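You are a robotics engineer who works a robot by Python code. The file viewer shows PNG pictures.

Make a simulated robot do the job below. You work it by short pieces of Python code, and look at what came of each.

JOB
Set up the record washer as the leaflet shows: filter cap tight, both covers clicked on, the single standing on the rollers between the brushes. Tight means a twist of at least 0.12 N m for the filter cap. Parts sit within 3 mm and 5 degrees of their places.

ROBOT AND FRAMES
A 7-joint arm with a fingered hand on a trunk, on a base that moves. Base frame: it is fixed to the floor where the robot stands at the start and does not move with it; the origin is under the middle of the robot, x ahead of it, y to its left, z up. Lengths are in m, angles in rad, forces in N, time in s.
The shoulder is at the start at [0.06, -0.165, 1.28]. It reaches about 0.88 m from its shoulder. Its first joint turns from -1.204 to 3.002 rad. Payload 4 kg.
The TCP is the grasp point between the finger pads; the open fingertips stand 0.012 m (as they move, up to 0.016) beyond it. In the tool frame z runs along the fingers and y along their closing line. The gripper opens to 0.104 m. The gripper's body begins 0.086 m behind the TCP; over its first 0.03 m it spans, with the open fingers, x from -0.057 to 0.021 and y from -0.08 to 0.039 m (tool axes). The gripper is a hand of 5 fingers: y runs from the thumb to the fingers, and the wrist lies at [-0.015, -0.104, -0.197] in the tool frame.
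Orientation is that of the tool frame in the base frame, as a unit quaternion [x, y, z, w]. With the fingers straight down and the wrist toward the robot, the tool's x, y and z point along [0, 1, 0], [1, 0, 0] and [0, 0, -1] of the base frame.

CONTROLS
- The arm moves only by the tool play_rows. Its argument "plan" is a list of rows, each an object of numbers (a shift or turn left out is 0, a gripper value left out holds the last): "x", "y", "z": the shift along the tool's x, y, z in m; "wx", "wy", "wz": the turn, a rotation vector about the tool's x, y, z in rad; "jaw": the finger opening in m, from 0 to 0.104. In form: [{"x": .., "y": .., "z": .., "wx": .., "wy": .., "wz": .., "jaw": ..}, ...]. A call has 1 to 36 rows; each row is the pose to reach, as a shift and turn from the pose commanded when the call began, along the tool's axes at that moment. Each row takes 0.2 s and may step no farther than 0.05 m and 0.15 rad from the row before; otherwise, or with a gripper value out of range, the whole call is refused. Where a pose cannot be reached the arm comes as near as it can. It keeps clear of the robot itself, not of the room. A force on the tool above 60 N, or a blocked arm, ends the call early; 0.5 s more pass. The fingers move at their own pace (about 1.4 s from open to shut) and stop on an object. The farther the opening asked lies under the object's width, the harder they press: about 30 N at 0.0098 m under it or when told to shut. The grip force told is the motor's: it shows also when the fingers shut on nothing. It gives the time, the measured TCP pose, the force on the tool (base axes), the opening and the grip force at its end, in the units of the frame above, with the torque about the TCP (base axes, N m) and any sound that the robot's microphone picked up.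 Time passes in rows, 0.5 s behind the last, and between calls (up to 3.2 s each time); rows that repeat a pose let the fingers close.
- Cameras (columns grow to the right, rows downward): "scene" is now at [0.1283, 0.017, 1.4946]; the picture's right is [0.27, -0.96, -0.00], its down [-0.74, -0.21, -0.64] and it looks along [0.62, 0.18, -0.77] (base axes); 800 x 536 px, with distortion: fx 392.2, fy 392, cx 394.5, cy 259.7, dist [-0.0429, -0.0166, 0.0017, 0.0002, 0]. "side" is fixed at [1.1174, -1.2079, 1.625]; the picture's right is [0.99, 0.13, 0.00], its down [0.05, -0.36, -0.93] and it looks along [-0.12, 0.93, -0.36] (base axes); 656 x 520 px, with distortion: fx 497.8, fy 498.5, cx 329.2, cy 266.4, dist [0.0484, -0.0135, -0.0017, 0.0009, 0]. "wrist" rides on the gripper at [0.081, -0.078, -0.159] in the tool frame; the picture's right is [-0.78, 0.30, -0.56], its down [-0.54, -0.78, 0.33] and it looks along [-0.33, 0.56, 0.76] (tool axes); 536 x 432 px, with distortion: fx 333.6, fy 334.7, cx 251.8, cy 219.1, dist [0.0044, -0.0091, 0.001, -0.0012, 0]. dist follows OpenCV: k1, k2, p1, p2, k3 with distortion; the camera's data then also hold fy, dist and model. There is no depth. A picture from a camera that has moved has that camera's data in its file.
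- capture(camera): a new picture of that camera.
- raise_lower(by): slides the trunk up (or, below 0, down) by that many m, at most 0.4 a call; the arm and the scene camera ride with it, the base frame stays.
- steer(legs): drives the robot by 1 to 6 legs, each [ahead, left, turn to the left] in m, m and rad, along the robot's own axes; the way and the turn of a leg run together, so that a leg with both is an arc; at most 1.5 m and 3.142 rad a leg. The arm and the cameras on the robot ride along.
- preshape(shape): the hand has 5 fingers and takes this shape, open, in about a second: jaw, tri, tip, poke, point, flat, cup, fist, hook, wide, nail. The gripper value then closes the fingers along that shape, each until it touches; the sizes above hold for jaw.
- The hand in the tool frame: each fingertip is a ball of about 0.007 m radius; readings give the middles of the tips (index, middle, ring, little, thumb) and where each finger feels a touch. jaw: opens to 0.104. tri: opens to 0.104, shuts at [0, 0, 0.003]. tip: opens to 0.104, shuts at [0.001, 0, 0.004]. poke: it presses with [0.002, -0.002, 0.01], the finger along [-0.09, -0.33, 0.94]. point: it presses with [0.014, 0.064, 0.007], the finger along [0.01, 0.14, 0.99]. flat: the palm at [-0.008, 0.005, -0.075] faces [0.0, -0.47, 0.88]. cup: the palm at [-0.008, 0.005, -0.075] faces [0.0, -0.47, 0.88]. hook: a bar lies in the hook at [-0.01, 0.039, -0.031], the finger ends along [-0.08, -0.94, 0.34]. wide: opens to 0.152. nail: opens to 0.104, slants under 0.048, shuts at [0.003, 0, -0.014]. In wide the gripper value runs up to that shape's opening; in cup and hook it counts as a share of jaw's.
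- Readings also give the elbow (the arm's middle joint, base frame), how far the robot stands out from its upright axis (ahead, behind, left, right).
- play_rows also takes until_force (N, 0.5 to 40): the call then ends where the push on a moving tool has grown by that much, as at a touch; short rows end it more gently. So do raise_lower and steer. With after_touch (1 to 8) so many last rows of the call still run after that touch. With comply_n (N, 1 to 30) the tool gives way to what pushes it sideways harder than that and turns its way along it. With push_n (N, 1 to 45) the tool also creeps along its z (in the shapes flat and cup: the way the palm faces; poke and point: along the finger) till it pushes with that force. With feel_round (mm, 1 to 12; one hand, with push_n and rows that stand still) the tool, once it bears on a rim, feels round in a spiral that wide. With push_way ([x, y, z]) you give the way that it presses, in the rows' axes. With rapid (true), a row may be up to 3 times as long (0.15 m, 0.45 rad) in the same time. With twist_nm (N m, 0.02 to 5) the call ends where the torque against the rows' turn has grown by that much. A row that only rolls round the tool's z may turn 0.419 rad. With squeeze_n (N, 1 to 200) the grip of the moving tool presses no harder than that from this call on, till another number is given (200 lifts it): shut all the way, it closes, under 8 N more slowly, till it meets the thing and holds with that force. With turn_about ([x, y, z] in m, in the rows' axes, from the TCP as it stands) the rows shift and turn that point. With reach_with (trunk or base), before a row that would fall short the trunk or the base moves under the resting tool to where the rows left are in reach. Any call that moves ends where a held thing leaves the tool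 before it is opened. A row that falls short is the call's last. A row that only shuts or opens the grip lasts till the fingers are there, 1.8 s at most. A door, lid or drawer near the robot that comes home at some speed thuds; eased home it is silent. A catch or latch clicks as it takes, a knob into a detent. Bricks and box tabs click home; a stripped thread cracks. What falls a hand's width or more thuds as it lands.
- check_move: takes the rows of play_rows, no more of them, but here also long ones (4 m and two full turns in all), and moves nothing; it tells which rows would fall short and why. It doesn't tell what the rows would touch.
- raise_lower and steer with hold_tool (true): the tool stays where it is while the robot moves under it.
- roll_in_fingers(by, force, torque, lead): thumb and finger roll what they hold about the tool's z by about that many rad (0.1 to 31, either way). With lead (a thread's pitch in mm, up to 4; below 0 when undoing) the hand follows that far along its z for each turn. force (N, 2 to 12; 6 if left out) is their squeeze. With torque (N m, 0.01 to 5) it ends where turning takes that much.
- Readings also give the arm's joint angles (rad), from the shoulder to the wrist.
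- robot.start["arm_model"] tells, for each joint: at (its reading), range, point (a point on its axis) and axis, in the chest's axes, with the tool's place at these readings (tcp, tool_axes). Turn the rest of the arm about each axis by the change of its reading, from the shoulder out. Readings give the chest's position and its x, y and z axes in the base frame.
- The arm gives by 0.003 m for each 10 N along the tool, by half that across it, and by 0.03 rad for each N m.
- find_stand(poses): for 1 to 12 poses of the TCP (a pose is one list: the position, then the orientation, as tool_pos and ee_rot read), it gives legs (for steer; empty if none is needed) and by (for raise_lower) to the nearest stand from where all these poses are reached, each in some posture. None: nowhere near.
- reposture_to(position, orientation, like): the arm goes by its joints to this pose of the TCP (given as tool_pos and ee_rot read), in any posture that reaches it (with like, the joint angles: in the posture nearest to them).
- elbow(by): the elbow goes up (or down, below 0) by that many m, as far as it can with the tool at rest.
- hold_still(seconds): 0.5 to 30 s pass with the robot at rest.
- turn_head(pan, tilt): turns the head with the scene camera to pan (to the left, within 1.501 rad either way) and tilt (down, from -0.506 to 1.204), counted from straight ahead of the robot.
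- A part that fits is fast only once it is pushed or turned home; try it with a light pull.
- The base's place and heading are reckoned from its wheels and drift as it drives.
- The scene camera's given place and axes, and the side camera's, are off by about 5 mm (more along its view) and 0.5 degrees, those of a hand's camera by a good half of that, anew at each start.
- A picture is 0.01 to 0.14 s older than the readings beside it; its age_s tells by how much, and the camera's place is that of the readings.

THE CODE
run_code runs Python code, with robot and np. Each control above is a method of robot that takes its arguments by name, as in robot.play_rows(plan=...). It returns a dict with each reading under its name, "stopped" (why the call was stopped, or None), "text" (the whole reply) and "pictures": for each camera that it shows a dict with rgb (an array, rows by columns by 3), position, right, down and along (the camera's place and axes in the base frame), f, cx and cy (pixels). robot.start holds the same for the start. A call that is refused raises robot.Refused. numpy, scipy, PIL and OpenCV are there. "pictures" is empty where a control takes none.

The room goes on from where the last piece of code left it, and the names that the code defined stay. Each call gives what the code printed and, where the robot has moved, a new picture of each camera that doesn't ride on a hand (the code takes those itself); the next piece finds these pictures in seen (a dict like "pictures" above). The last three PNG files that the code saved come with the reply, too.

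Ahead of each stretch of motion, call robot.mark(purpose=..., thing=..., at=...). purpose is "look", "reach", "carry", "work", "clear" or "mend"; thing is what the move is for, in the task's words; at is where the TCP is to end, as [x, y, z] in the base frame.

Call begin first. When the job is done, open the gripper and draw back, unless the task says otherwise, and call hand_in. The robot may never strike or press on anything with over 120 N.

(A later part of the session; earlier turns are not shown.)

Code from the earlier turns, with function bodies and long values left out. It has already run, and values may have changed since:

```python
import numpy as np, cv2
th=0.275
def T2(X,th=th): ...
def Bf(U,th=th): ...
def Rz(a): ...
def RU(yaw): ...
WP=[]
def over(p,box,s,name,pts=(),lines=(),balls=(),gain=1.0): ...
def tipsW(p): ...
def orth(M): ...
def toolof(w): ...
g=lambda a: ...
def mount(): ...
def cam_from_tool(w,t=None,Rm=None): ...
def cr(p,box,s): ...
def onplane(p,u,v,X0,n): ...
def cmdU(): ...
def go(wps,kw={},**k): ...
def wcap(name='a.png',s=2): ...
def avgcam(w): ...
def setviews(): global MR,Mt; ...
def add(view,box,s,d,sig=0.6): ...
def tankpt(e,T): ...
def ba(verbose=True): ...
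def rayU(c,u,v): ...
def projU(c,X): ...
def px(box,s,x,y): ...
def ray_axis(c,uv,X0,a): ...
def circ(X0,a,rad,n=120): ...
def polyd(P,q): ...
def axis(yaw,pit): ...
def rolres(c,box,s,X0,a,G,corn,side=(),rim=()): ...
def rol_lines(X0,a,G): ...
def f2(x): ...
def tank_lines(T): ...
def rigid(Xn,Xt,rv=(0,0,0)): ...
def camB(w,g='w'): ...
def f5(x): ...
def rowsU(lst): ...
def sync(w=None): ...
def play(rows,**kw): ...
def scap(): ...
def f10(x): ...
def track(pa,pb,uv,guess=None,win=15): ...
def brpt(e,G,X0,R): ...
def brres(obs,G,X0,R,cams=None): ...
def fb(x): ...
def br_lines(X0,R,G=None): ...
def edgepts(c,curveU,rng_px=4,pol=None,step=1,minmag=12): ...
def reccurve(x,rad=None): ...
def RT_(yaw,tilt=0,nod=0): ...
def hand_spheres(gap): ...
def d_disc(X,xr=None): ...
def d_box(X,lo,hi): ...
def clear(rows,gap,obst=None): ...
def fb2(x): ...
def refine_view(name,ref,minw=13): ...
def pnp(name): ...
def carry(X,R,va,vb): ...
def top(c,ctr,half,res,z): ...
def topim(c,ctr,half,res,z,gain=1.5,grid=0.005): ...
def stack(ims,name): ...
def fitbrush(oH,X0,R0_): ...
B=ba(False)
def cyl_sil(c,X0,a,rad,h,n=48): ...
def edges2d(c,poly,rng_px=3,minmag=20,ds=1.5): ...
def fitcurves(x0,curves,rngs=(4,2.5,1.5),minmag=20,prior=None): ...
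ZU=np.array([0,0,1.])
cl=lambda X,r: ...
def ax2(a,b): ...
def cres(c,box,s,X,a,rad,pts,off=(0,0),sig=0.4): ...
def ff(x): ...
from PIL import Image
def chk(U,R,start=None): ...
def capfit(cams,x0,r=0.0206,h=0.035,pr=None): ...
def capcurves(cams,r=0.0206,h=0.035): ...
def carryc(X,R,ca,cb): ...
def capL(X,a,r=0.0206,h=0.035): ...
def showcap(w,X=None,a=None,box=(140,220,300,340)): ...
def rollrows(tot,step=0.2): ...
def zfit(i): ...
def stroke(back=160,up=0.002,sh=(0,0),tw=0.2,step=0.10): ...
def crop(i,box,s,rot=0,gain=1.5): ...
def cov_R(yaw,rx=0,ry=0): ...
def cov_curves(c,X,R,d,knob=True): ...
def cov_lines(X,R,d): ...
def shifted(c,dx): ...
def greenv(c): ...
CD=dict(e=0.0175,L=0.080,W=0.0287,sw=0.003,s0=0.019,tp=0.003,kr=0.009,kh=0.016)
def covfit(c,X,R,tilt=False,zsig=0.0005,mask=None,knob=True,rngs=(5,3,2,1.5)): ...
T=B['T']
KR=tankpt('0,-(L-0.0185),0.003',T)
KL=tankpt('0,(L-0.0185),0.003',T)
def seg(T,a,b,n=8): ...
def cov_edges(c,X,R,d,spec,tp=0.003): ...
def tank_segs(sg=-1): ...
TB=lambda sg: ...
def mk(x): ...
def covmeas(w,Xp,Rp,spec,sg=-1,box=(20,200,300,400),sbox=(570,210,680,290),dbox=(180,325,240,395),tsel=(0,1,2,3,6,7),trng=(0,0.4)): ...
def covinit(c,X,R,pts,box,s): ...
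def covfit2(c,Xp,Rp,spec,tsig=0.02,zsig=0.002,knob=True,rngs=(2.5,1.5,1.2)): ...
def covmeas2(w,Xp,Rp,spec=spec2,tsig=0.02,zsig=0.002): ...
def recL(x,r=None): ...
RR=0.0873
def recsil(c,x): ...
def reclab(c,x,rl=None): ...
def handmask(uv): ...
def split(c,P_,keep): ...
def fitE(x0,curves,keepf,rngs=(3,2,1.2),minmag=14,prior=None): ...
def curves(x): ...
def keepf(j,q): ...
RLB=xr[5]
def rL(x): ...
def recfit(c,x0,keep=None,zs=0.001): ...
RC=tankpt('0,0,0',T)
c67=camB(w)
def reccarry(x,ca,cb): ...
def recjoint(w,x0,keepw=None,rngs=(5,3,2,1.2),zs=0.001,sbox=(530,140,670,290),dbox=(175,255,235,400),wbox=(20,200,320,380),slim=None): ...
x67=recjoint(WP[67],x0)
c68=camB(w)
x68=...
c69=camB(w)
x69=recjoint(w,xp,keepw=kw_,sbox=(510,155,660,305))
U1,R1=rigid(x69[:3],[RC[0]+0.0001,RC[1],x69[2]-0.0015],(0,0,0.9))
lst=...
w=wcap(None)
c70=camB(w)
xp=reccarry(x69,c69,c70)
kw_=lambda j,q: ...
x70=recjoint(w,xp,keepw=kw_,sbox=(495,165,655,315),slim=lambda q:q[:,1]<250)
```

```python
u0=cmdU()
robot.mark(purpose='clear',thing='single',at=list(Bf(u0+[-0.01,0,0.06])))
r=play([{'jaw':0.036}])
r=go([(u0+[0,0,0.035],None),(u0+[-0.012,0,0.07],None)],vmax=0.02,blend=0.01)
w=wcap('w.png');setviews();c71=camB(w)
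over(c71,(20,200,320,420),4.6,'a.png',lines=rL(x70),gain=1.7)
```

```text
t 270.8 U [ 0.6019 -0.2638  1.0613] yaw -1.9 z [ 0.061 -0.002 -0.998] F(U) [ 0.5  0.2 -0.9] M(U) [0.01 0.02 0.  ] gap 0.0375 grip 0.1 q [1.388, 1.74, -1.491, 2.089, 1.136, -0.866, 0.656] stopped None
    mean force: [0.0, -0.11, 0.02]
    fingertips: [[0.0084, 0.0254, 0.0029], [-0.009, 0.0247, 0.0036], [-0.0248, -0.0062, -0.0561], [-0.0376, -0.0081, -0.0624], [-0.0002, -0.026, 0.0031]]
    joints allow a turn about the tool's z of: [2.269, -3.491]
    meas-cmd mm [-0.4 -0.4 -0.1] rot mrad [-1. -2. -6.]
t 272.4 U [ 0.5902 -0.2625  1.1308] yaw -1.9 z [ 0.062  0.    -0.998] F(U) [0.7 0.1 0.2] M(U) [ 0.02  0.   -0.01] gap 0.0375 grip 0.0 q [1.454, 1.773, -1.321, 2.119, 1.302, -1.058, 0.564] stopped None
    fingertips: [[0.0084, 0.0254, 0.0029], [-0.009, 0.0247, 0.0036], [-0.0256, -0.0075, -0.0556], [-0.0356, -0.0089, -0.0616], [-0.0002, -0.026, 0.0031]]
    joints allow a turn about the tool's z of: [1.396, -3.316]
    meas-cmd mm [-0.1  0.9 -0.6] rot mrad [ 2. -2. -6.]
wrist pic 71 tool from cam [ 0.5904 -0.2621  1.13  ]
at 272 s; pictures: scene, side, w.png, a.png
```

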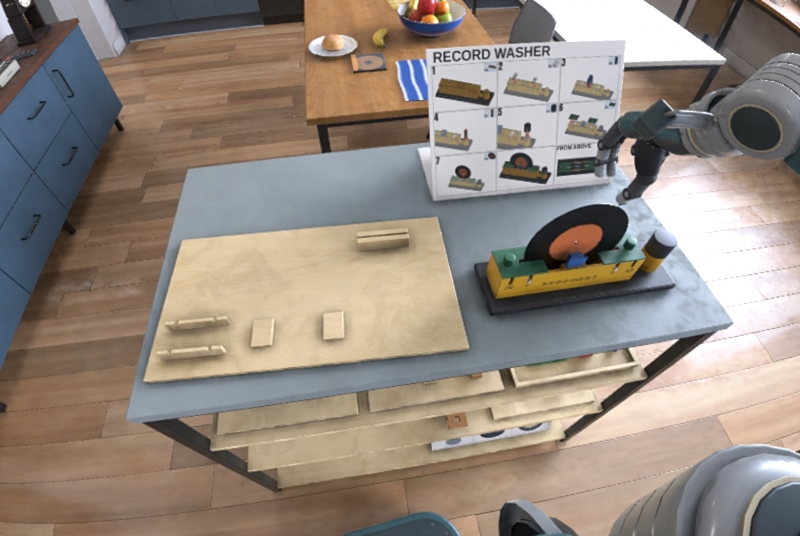

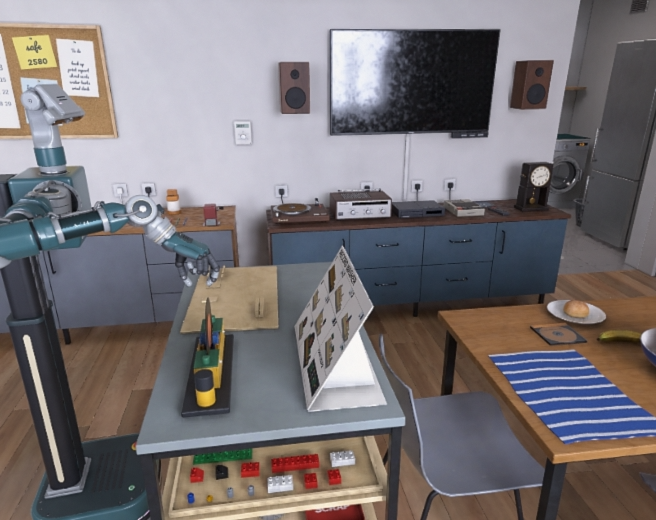

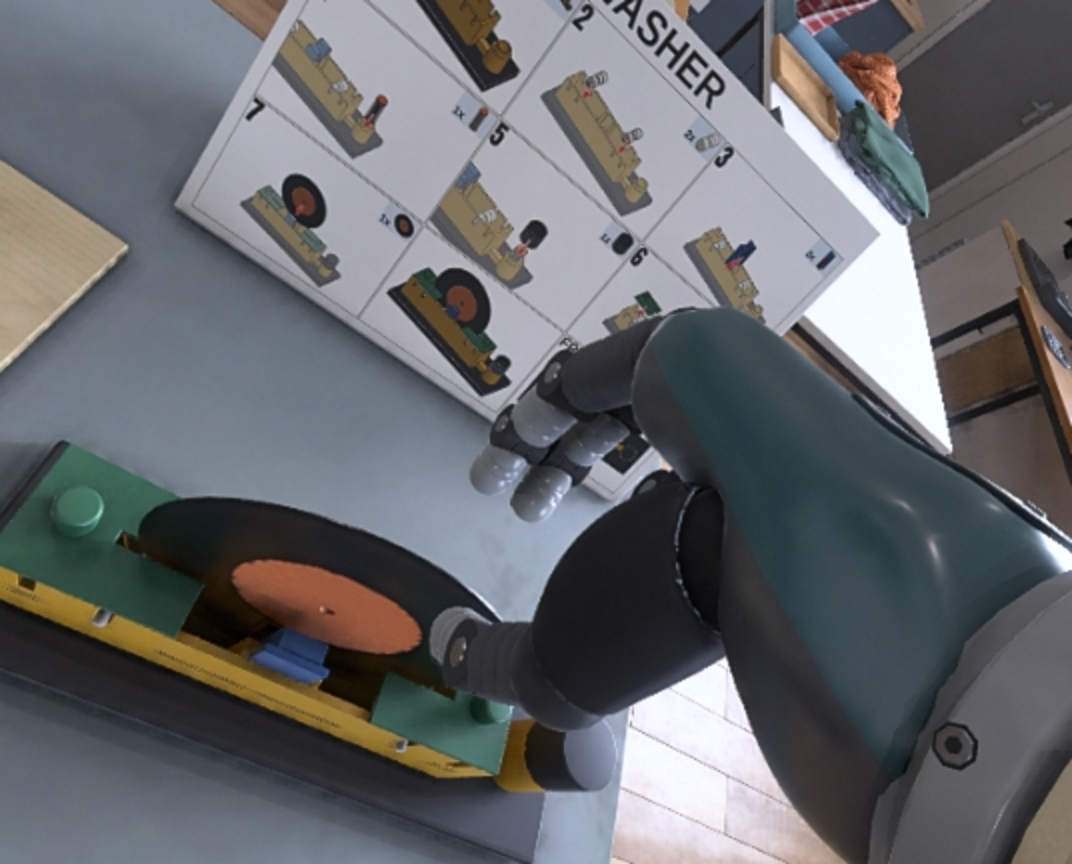

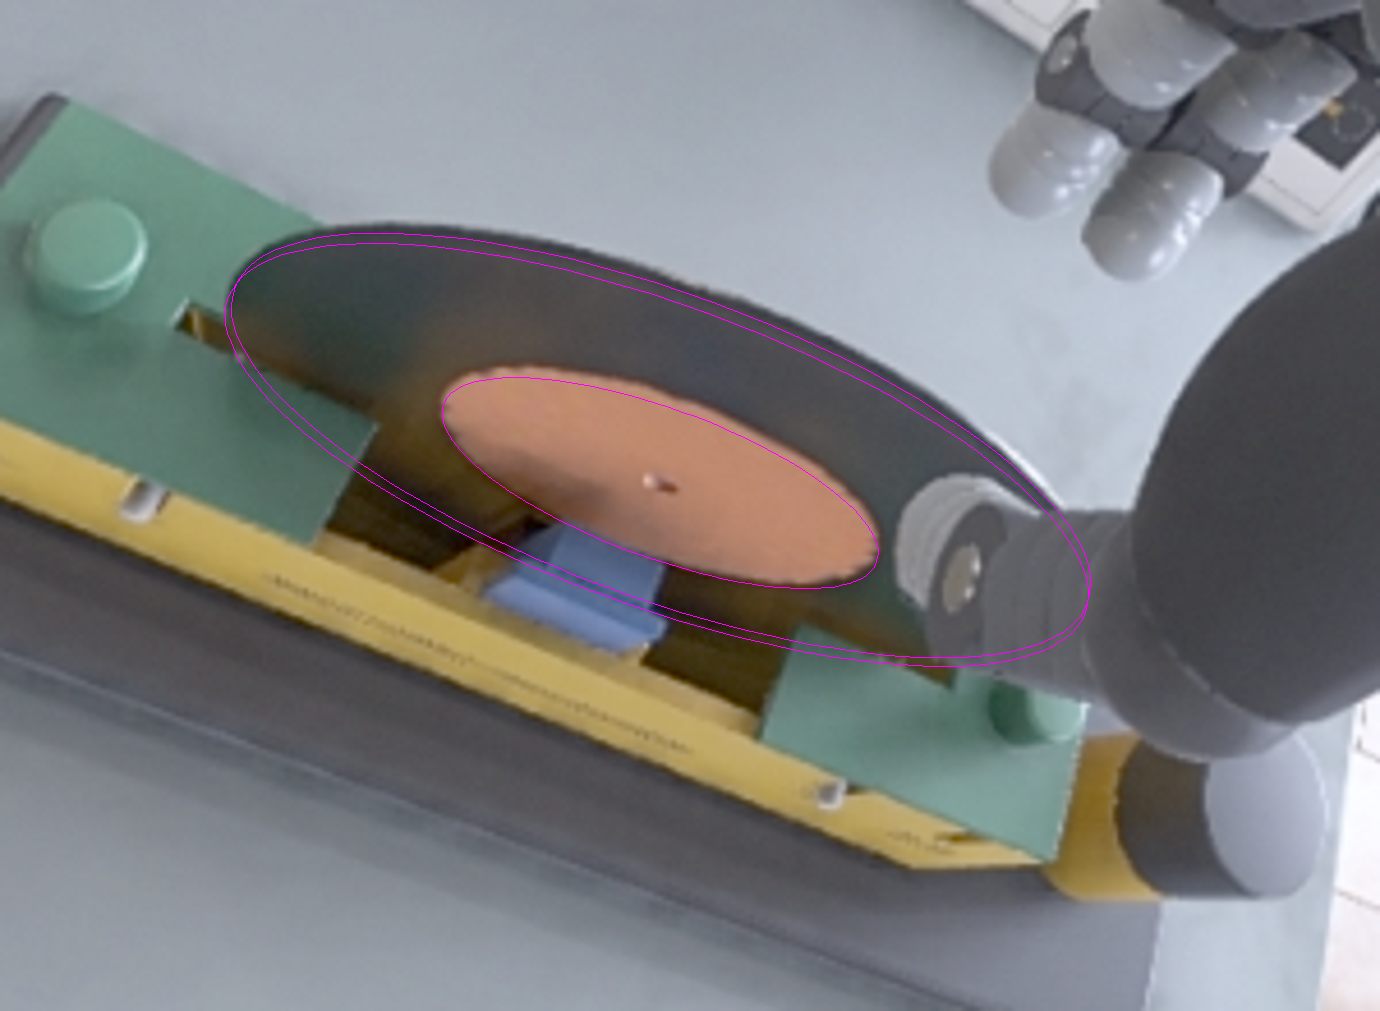

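```python
S,D=scap();cs=camB(S,'s');cd=dict(B['cams']['D']);cd['rgb']=D['rgb']
XL,RL=KL+[0,0,0.0005],Rz(T['yaw']+np.pi);XR,RRr=KR+[0,0,0.0005],Rz(T['yaw'])
# camera offset from the covers' edges
def cv(c): return cov_edges(c,XL,RL,CD,{'Lf':(0,0.05,0.45),'R':(0,0.2,0.95),'E':(0,0.05,0.6),'F1':(0,0.05,0.95),'S1':(0,0.1,0.9)})+cov_edges(c,XR,RRr,CD,{'Lf':(0,0.05,0.95),'E':(0,0.03,0.45),'F2':(0,0.05,0.95)})
dx=fitcurves([0,0],lambda x:cv(shifted(c71,np.r_[x,0])),rngs=(2.5,1.5,1.2),minmag=14);print('wrist shift',dx)
cw=shifted(c71,np.r_[dx,0])
def curves(x):
    b=shifted(cs,x[5:8]);return [(cw,recsil(cw,x)),(cw,reclab(cw,x)),(b,reclab(b,x)),(b,recsil(b,x))]
def keepf(j,q):
    if j==0: return (q[:,1]<268+(q[:,0]-70)*0.27)&(q[:,0]<246)
    if j==1: return ~((q[:,0]>138)&(q[:,0]<168)&(q[:,1]>308))
    if j==2: return q[:,1]<250
    return q[:,1]<243
x0=x70.copy();x0[0]+=0.0015;x0[4]=-0.002
x71=fitE(np.r_[x0,0,0,0],curves,keepf,rngs=(3,2,1.2),prior=lambda x:np.r_[np.repeat((x[2]-0.9896)/0.002/3,25),np.repeat(x[5:8]/0.0007/2,16)])
print('record',x71[:3],'offset mm',(1000*(x71[:3]-RC)).round(1),'yaw,pitch',np.degrees(x71[3:5]/0.1).round(2),x71[5:])
CL=cov_lines(XR,RRr,CD)[:1]+cov_lines(XL,RL,CD)[:1]
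over(cw,(0,200,320,420),4.5,'a.png',lines=rL(x71)+CL,gain=1.7)
over(cs,(470,190,690,320),6.5,'b.png',gain=1.4)
over(cd,(175,285,240,420),8,'c.png',lines=rL(x71)[:2],gain=1.6)
```

```text
n 212 med 0.31
wrist shift [-0.0004  0.0001]
n [126, 128, 61, 98] med 0.18
record [ 0.6033 -0.2628  0.9889] offset mm [ 1.9 -0.  -3.9] yaw,pitch [ 0.19 -0.53] [0.0005 0.0002 0.0003]
at 272 s; pictures: a.png, b.png, c.png
```

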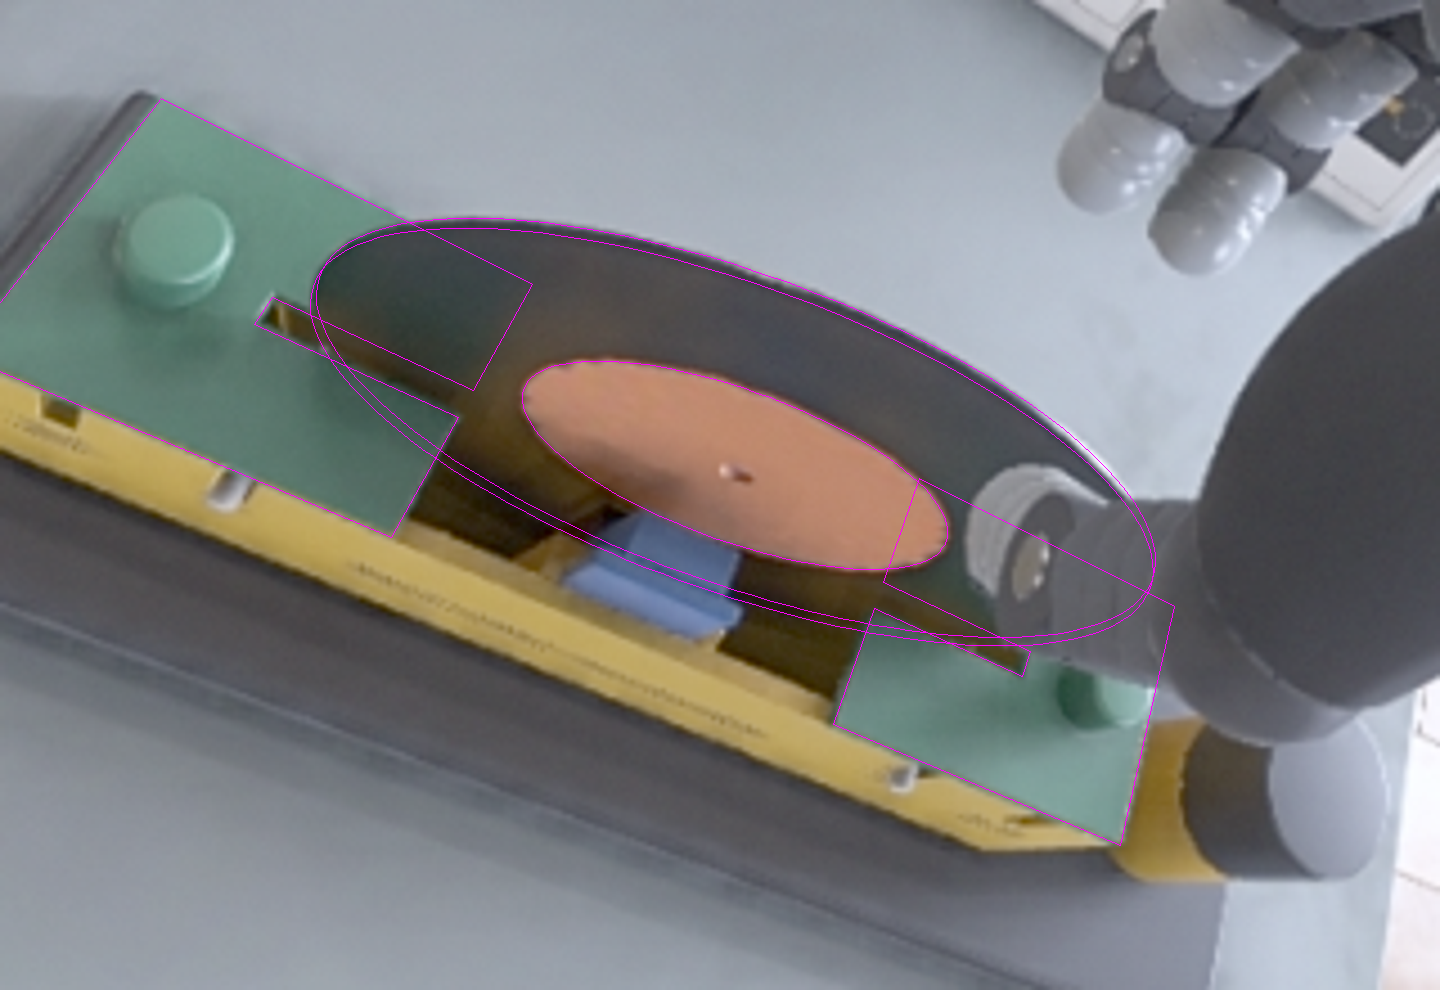

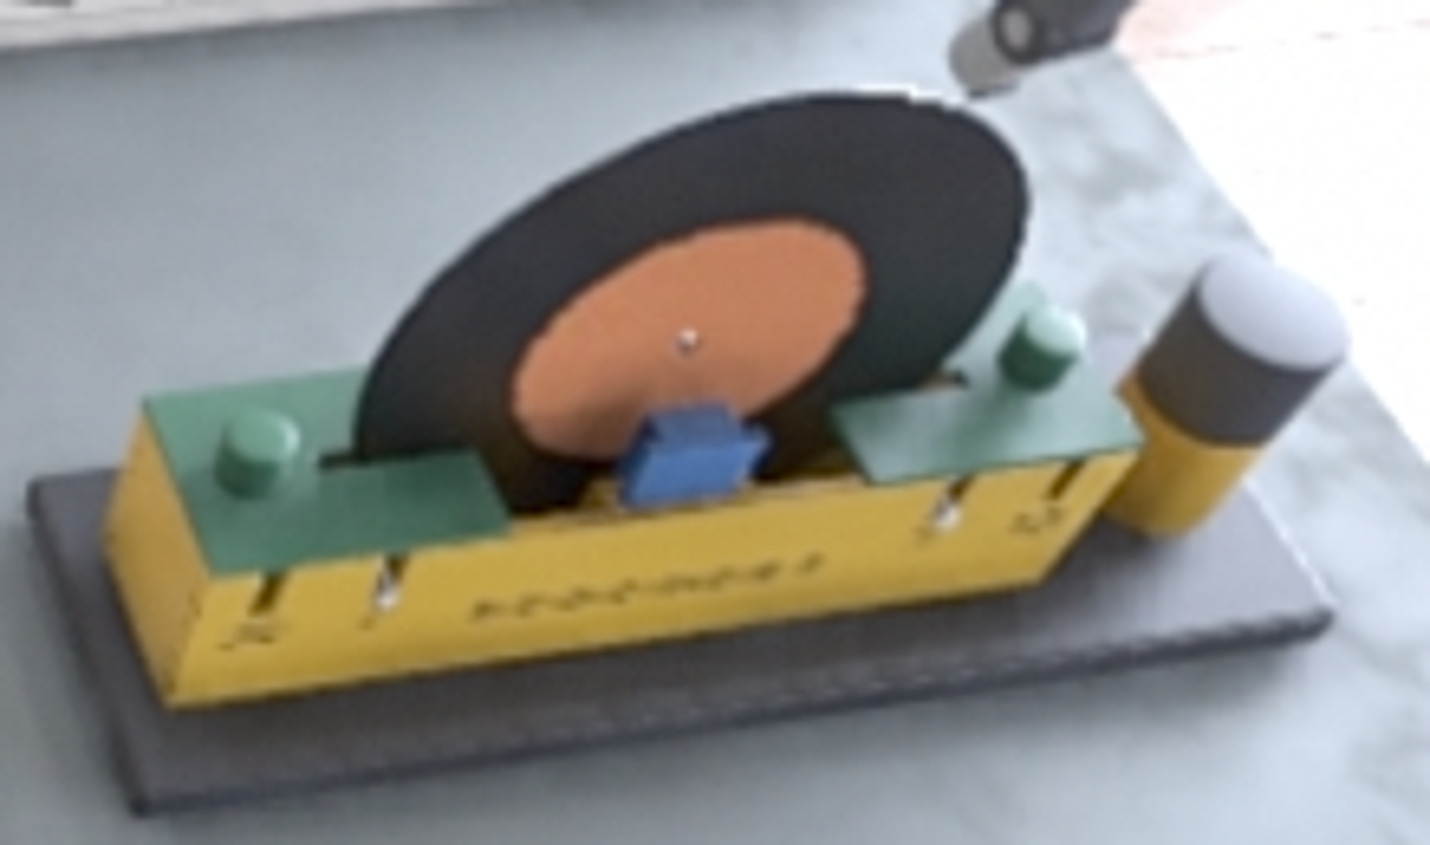

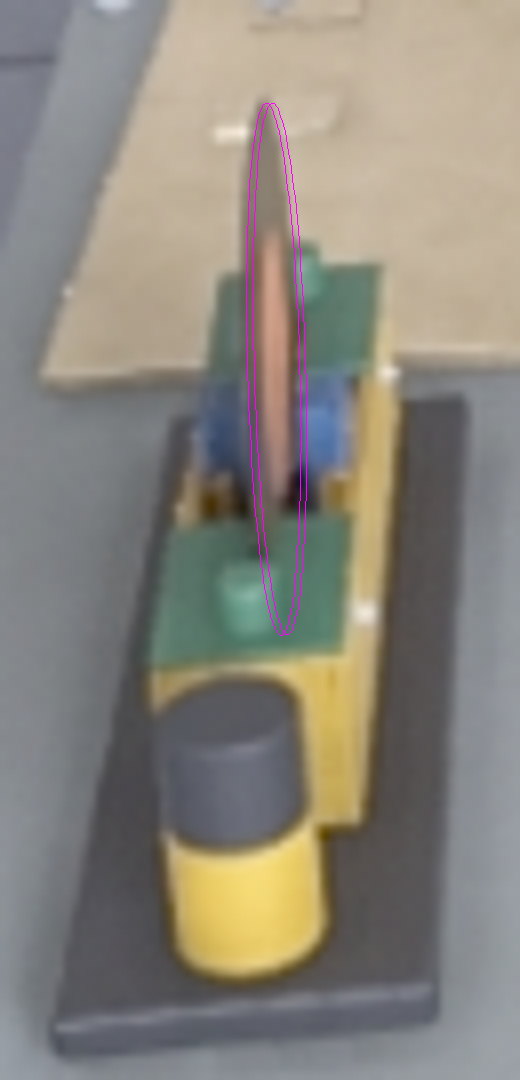

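```python
c57=shifted(camB(WP[57]),[-0.0007,0.0011,0]);c53=shifted(camB(WP[53]),[-0.0005,0,0])
print(T2(c57['position']),T2(c53['position']))
def uline(a,z,l0=-0.013,l1=0.013): return np.array([tankpt(f'{a},{l},{z}-zt',T) for l in np.linspace(l0,l1,3)])@Rz(th).T
im1=topim(c57,(0.6015,-0.27),(0.03,0.03),0.00006,0.950,gain=2.4,grid=0.002)
im2=topim(c53,(0.6015,-0.27),(0.03,0.03),0.00006,0.950,gain=2.4,grid=0.002)
im=Image.new('RGB',(im1.width*2,im1.height));im.paste(im1,(0,0));im.paste(im2,(im1.width,0));im.resize((1600,800)).save('a.png')
c42=camB(WP[42]);print(T2(c42['position']))
topim(c42,(0.6017,-0.342),(0.036,0.022),0.00007,0.942,gain=1.4,grid=0.002).save('b.png')
over(camB(WP[50]),(410,140,536,220),11,'c.png',gain=2.0)
```

```text
[ 0.5788 -0.2578  1.1344] [ 0.5889 -0.2577  1.1484]
[ 0.5708 -0.3297  1.1312]
at 272 s; pictures: a.png, b.png, c.png
```

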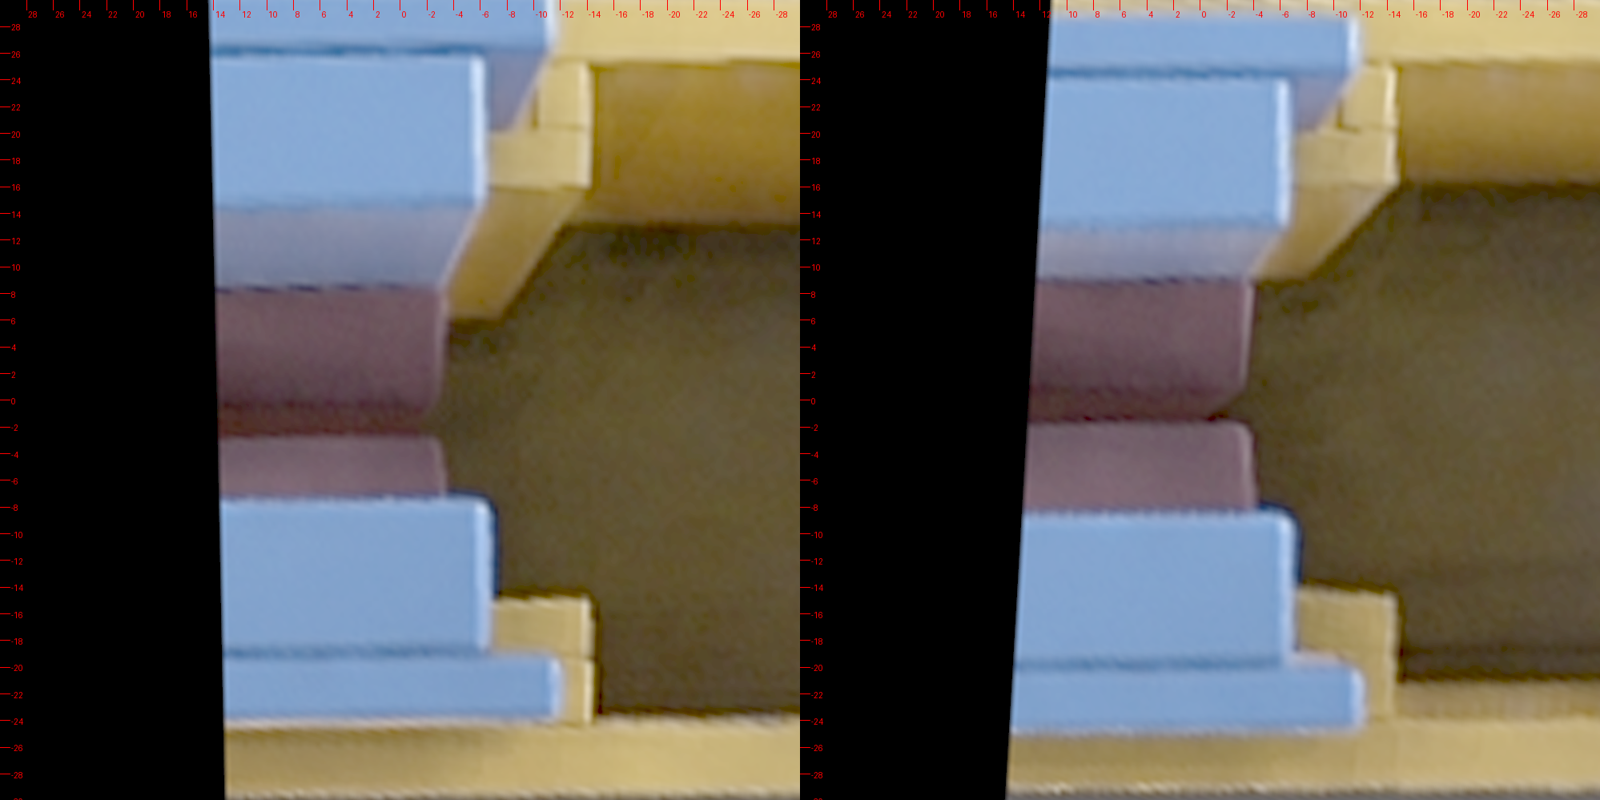

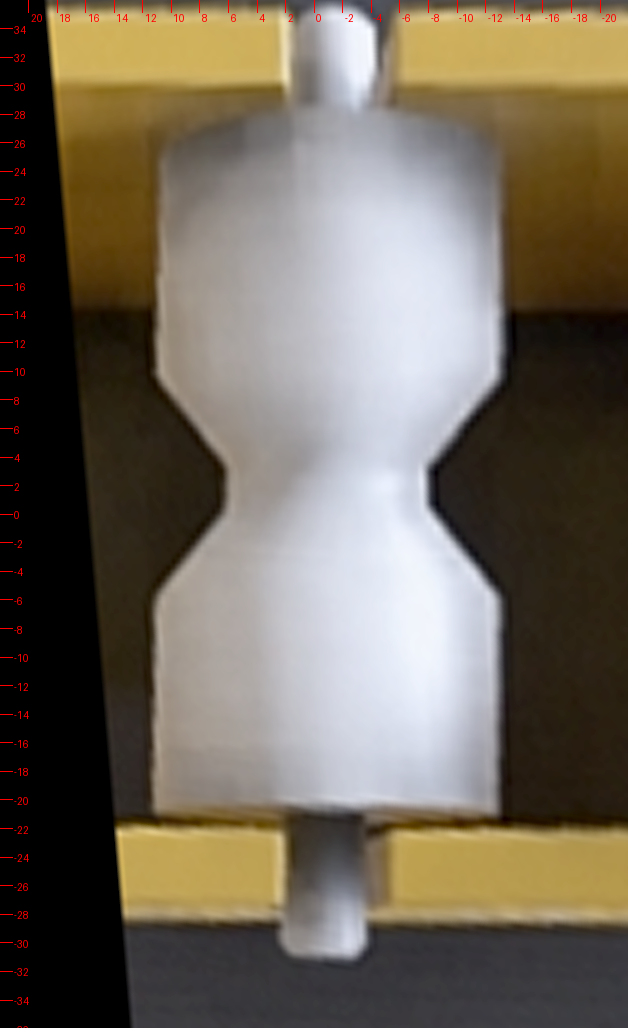

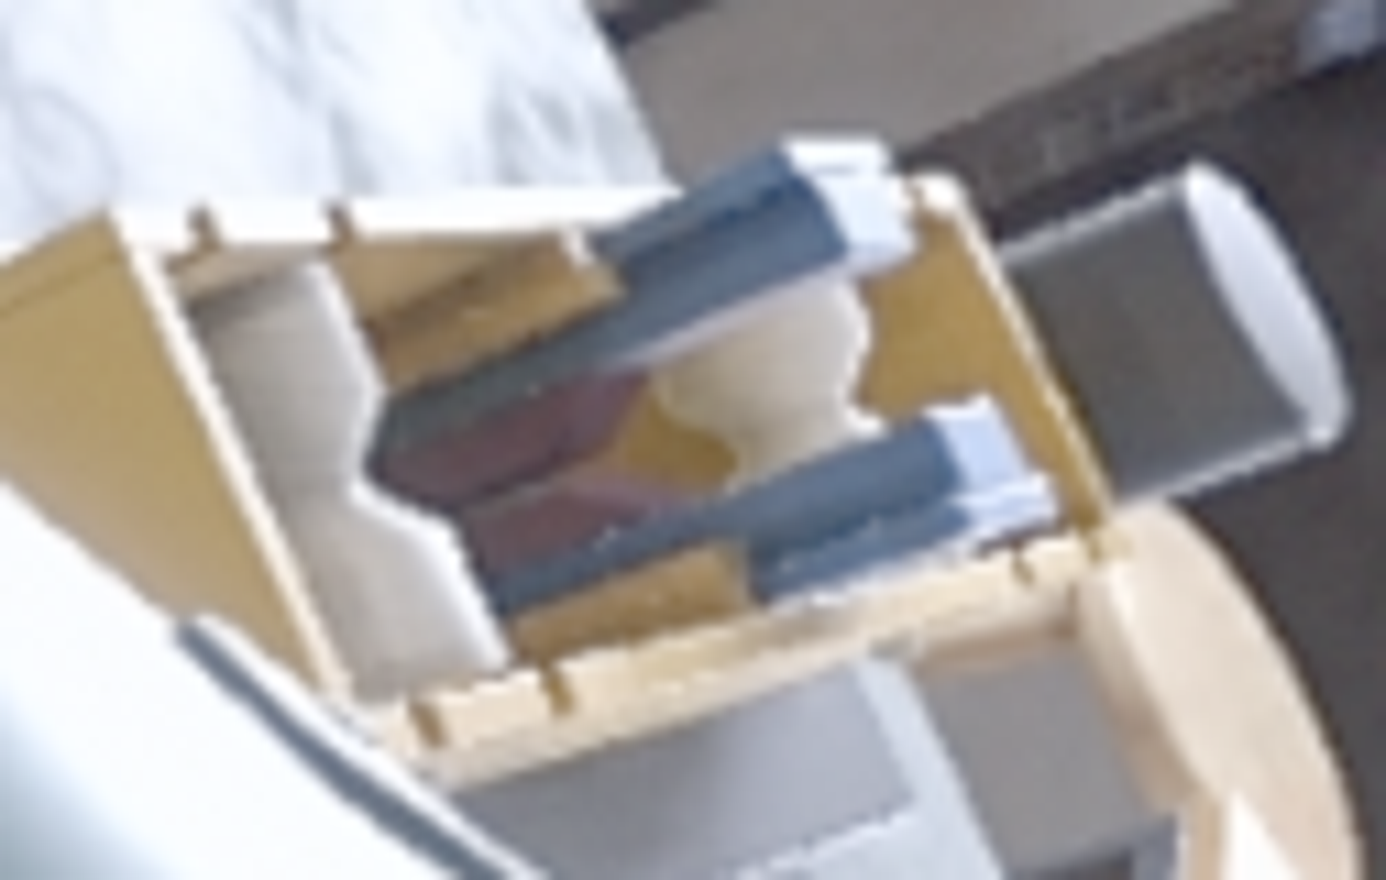

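```python
imgs=[robot.capture(camera='side')['pictures']['side']['rgb'].astype(float) for _ in range(8)]
cd=dict(B['cams']['D']);cd['rgb']=np.mean(imgs,0).round().astype(np.uint8)
def cvD(c): return cov_edges(c,XR,RRr,CD,{'Lf':(0,0.05,0.95),'R':(0,0.05,0.95),'E':(1,0.05,0.95)})+cov_edges(c,XL,RL,CD,{'Lf':(0,0.05,0.9),'R':(0,0.05,0.9)})+[(c,cyl_sil(c,np.array([0.6020,-0.4430,0.896]),ZU,0.021,0.076))]
dxD=fitcurves([0,0],lambda x:cvD(shifted(cd,[x[0],0,x[1]])),rngs=(1.5,1.0),minmag=14);print('side shift',dxD)
cD=shifted(cd,[dxD[0],0,dxD[1]])
def curves(x):
    xx=np.r_[x[0],x71[1:4],x[1]];return [(cD,recsil(cD,xx)),(cD,reclab(cD,xx))]
xs=fitE([0.6025,-0.001],curves,lambda j,q:(q[:,1]<(317 if j==0 else 340)),rngs=(1.5,1.0))
print('u',xs[0],'offset mm',1000*(xs[0]-RC[0]),'pitch',np.degrees(xs[1]/0.1))
xx=np.r_[xs[0],x71[1:4],xs[1]]
ov=rL(xx)[:2]+[circ(xx[:3]+[0.001,0,0],axis(xx[3]/0.1,xx[4]/0.1),RLB)@Rz(th).T]+CL
over(cD,(185,290,232,375),14,'c.png',lines=ov,gain=1.6)
```

```text
n 113 med 0.18
side shift [ 0.0008 -0.0005]
n [26, 37] med 0.01
u 0.601948962723919 offset mm 0.4959152257595356 pitch -0.6443466023439597
at 272 s; pictures: c.png
```

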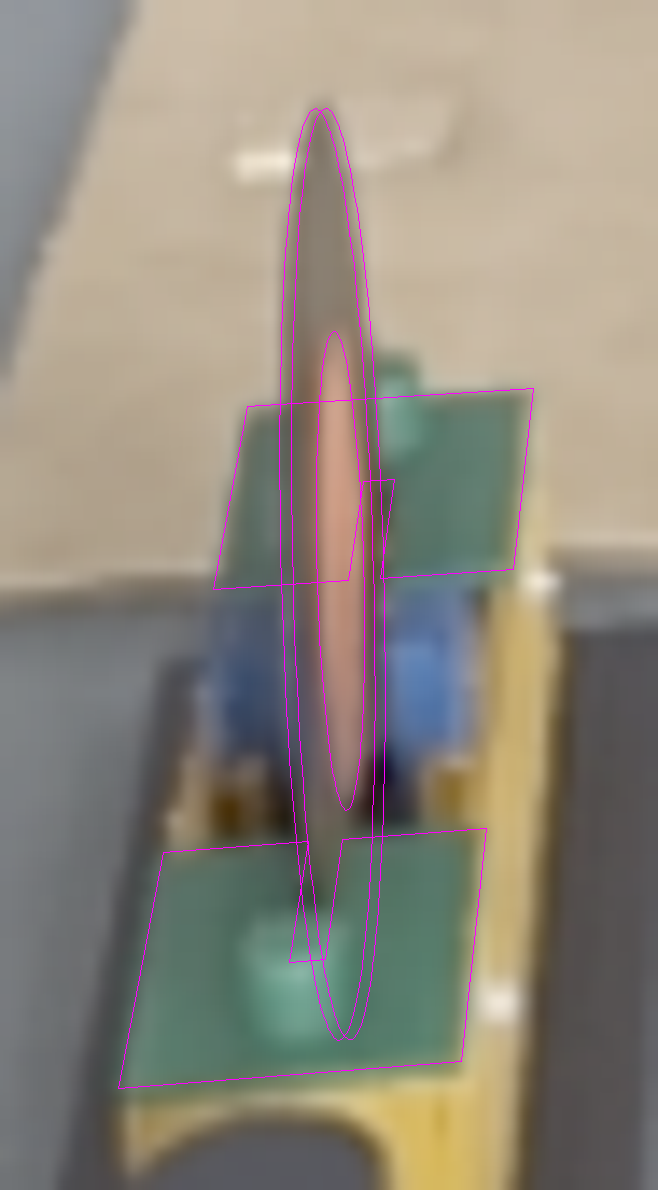

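```python
robot.mark(purpose='clear',thing='record washer',at=list(Bf([0.47,-0.28,1.17])))
r=go([([0.47,-0.28,1.17],RU(-8))],vmax=0.035,jaw=0.08)
S,D=scap();cs=camB(S,'s')
over(cs,(470,190,690,320),6.5,'b.png',lines=rL(x71)[:1]+CL,gain=1.4)
w=wcap('w.png')
```

```text
t 274.7 U [ 0.469  -0.2778  1.1716] yaw -7.9 z [ 0.006 -0.001 -1.   ] F(U) [ 0.  -0.7  0.1] M(U) [ 0.01 -0.   -0.01] gap 0.0784 grip 0.0 q [1.546, 2.103, -1.211, 2.339, 1.497, -1.232, 0.525] stopped None
    fingertips: [[0.0079, 0.0466, 0.0038], [-0.0094, 0.0469, 0.0037], [-0.0256, -0.0075, -0.0556], [-0.0356, -0.0089, -0.0616], [-0.0002, -0.0479, 0.0027]]
    joints allow a turn about the tool's z of: [1.047, -2.269]
    meas-cmd mm [-1.   2.2  1.6] rot mrad [-1. -6.  2.]
wrist pic 72 tool from cam [ 0.4692 -0.2783  1.1716]
at 275 s; pictures: scene, side, b.png, w.png
```

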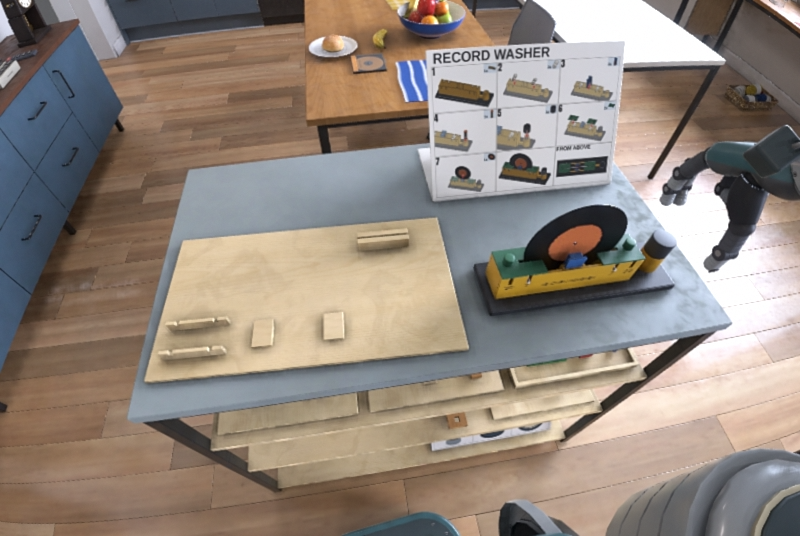

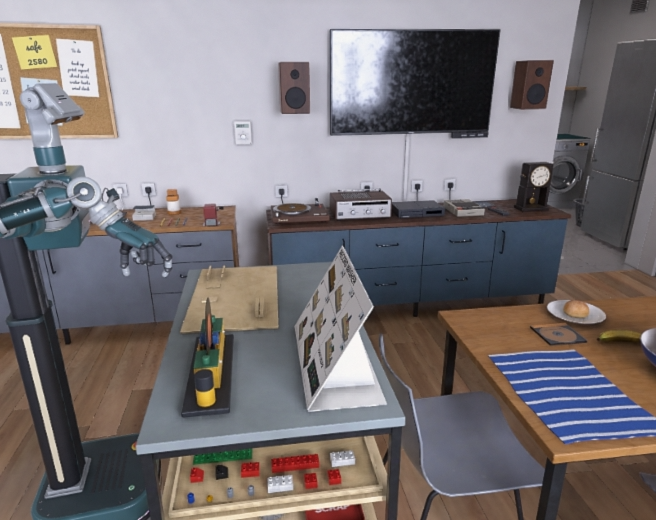

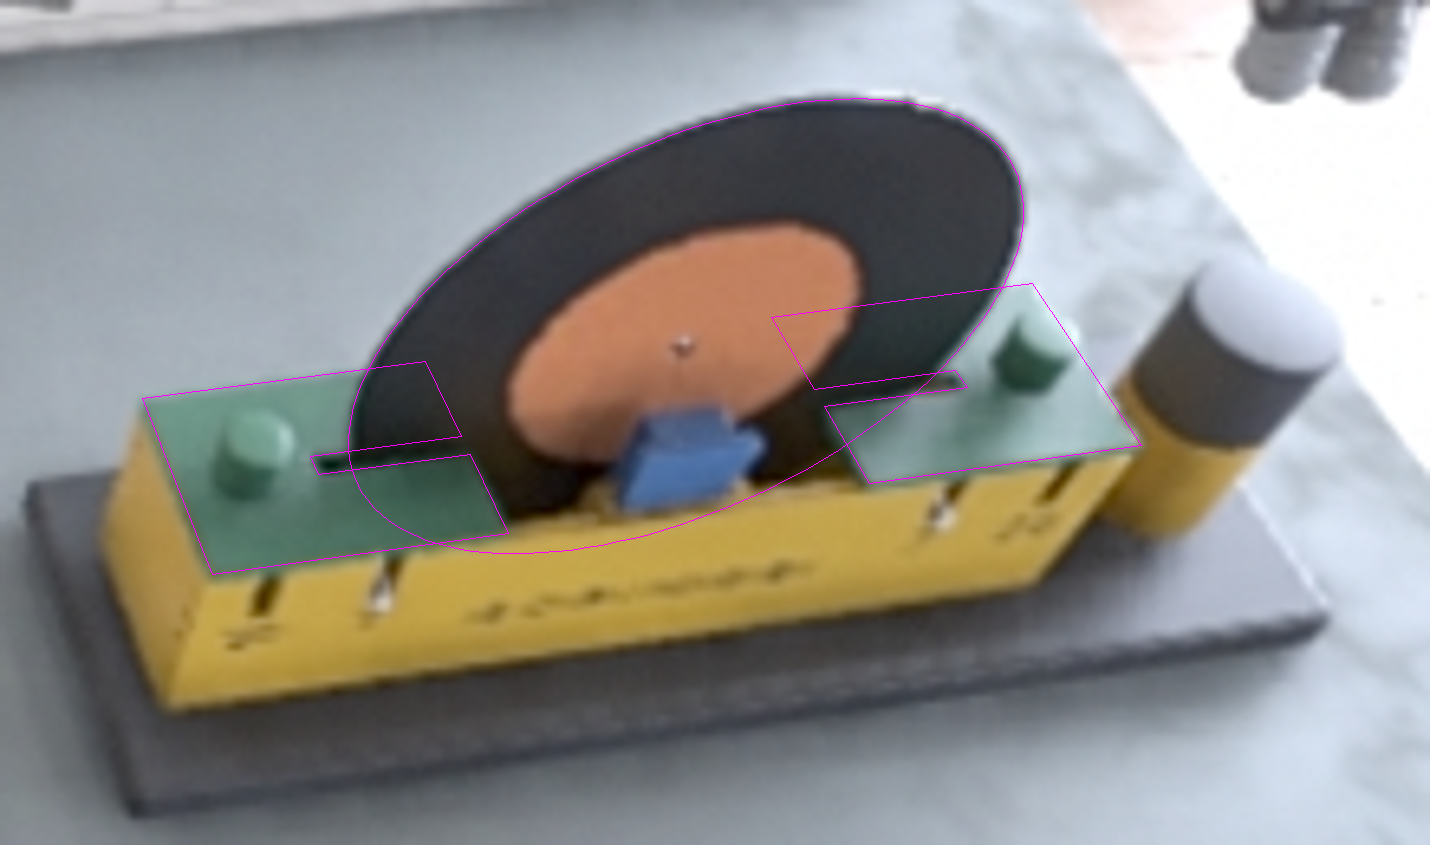

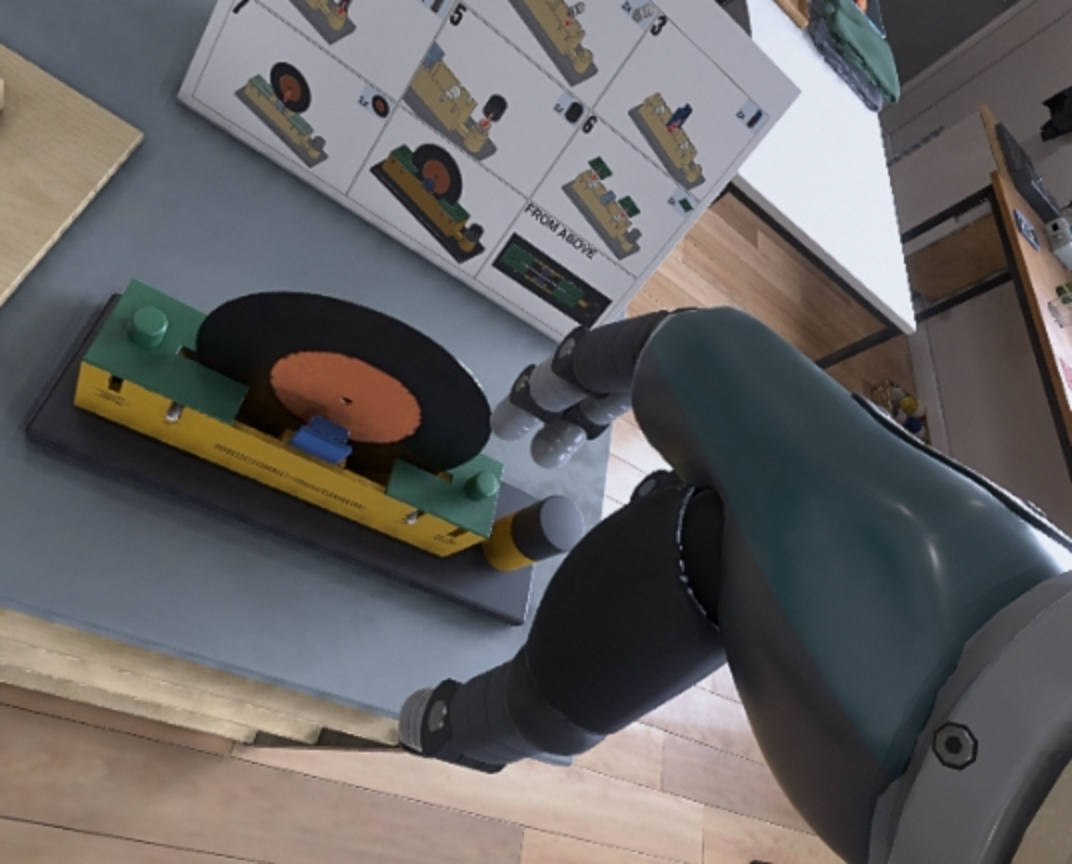

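Request:
hand_in()

```text
Handed in.
```

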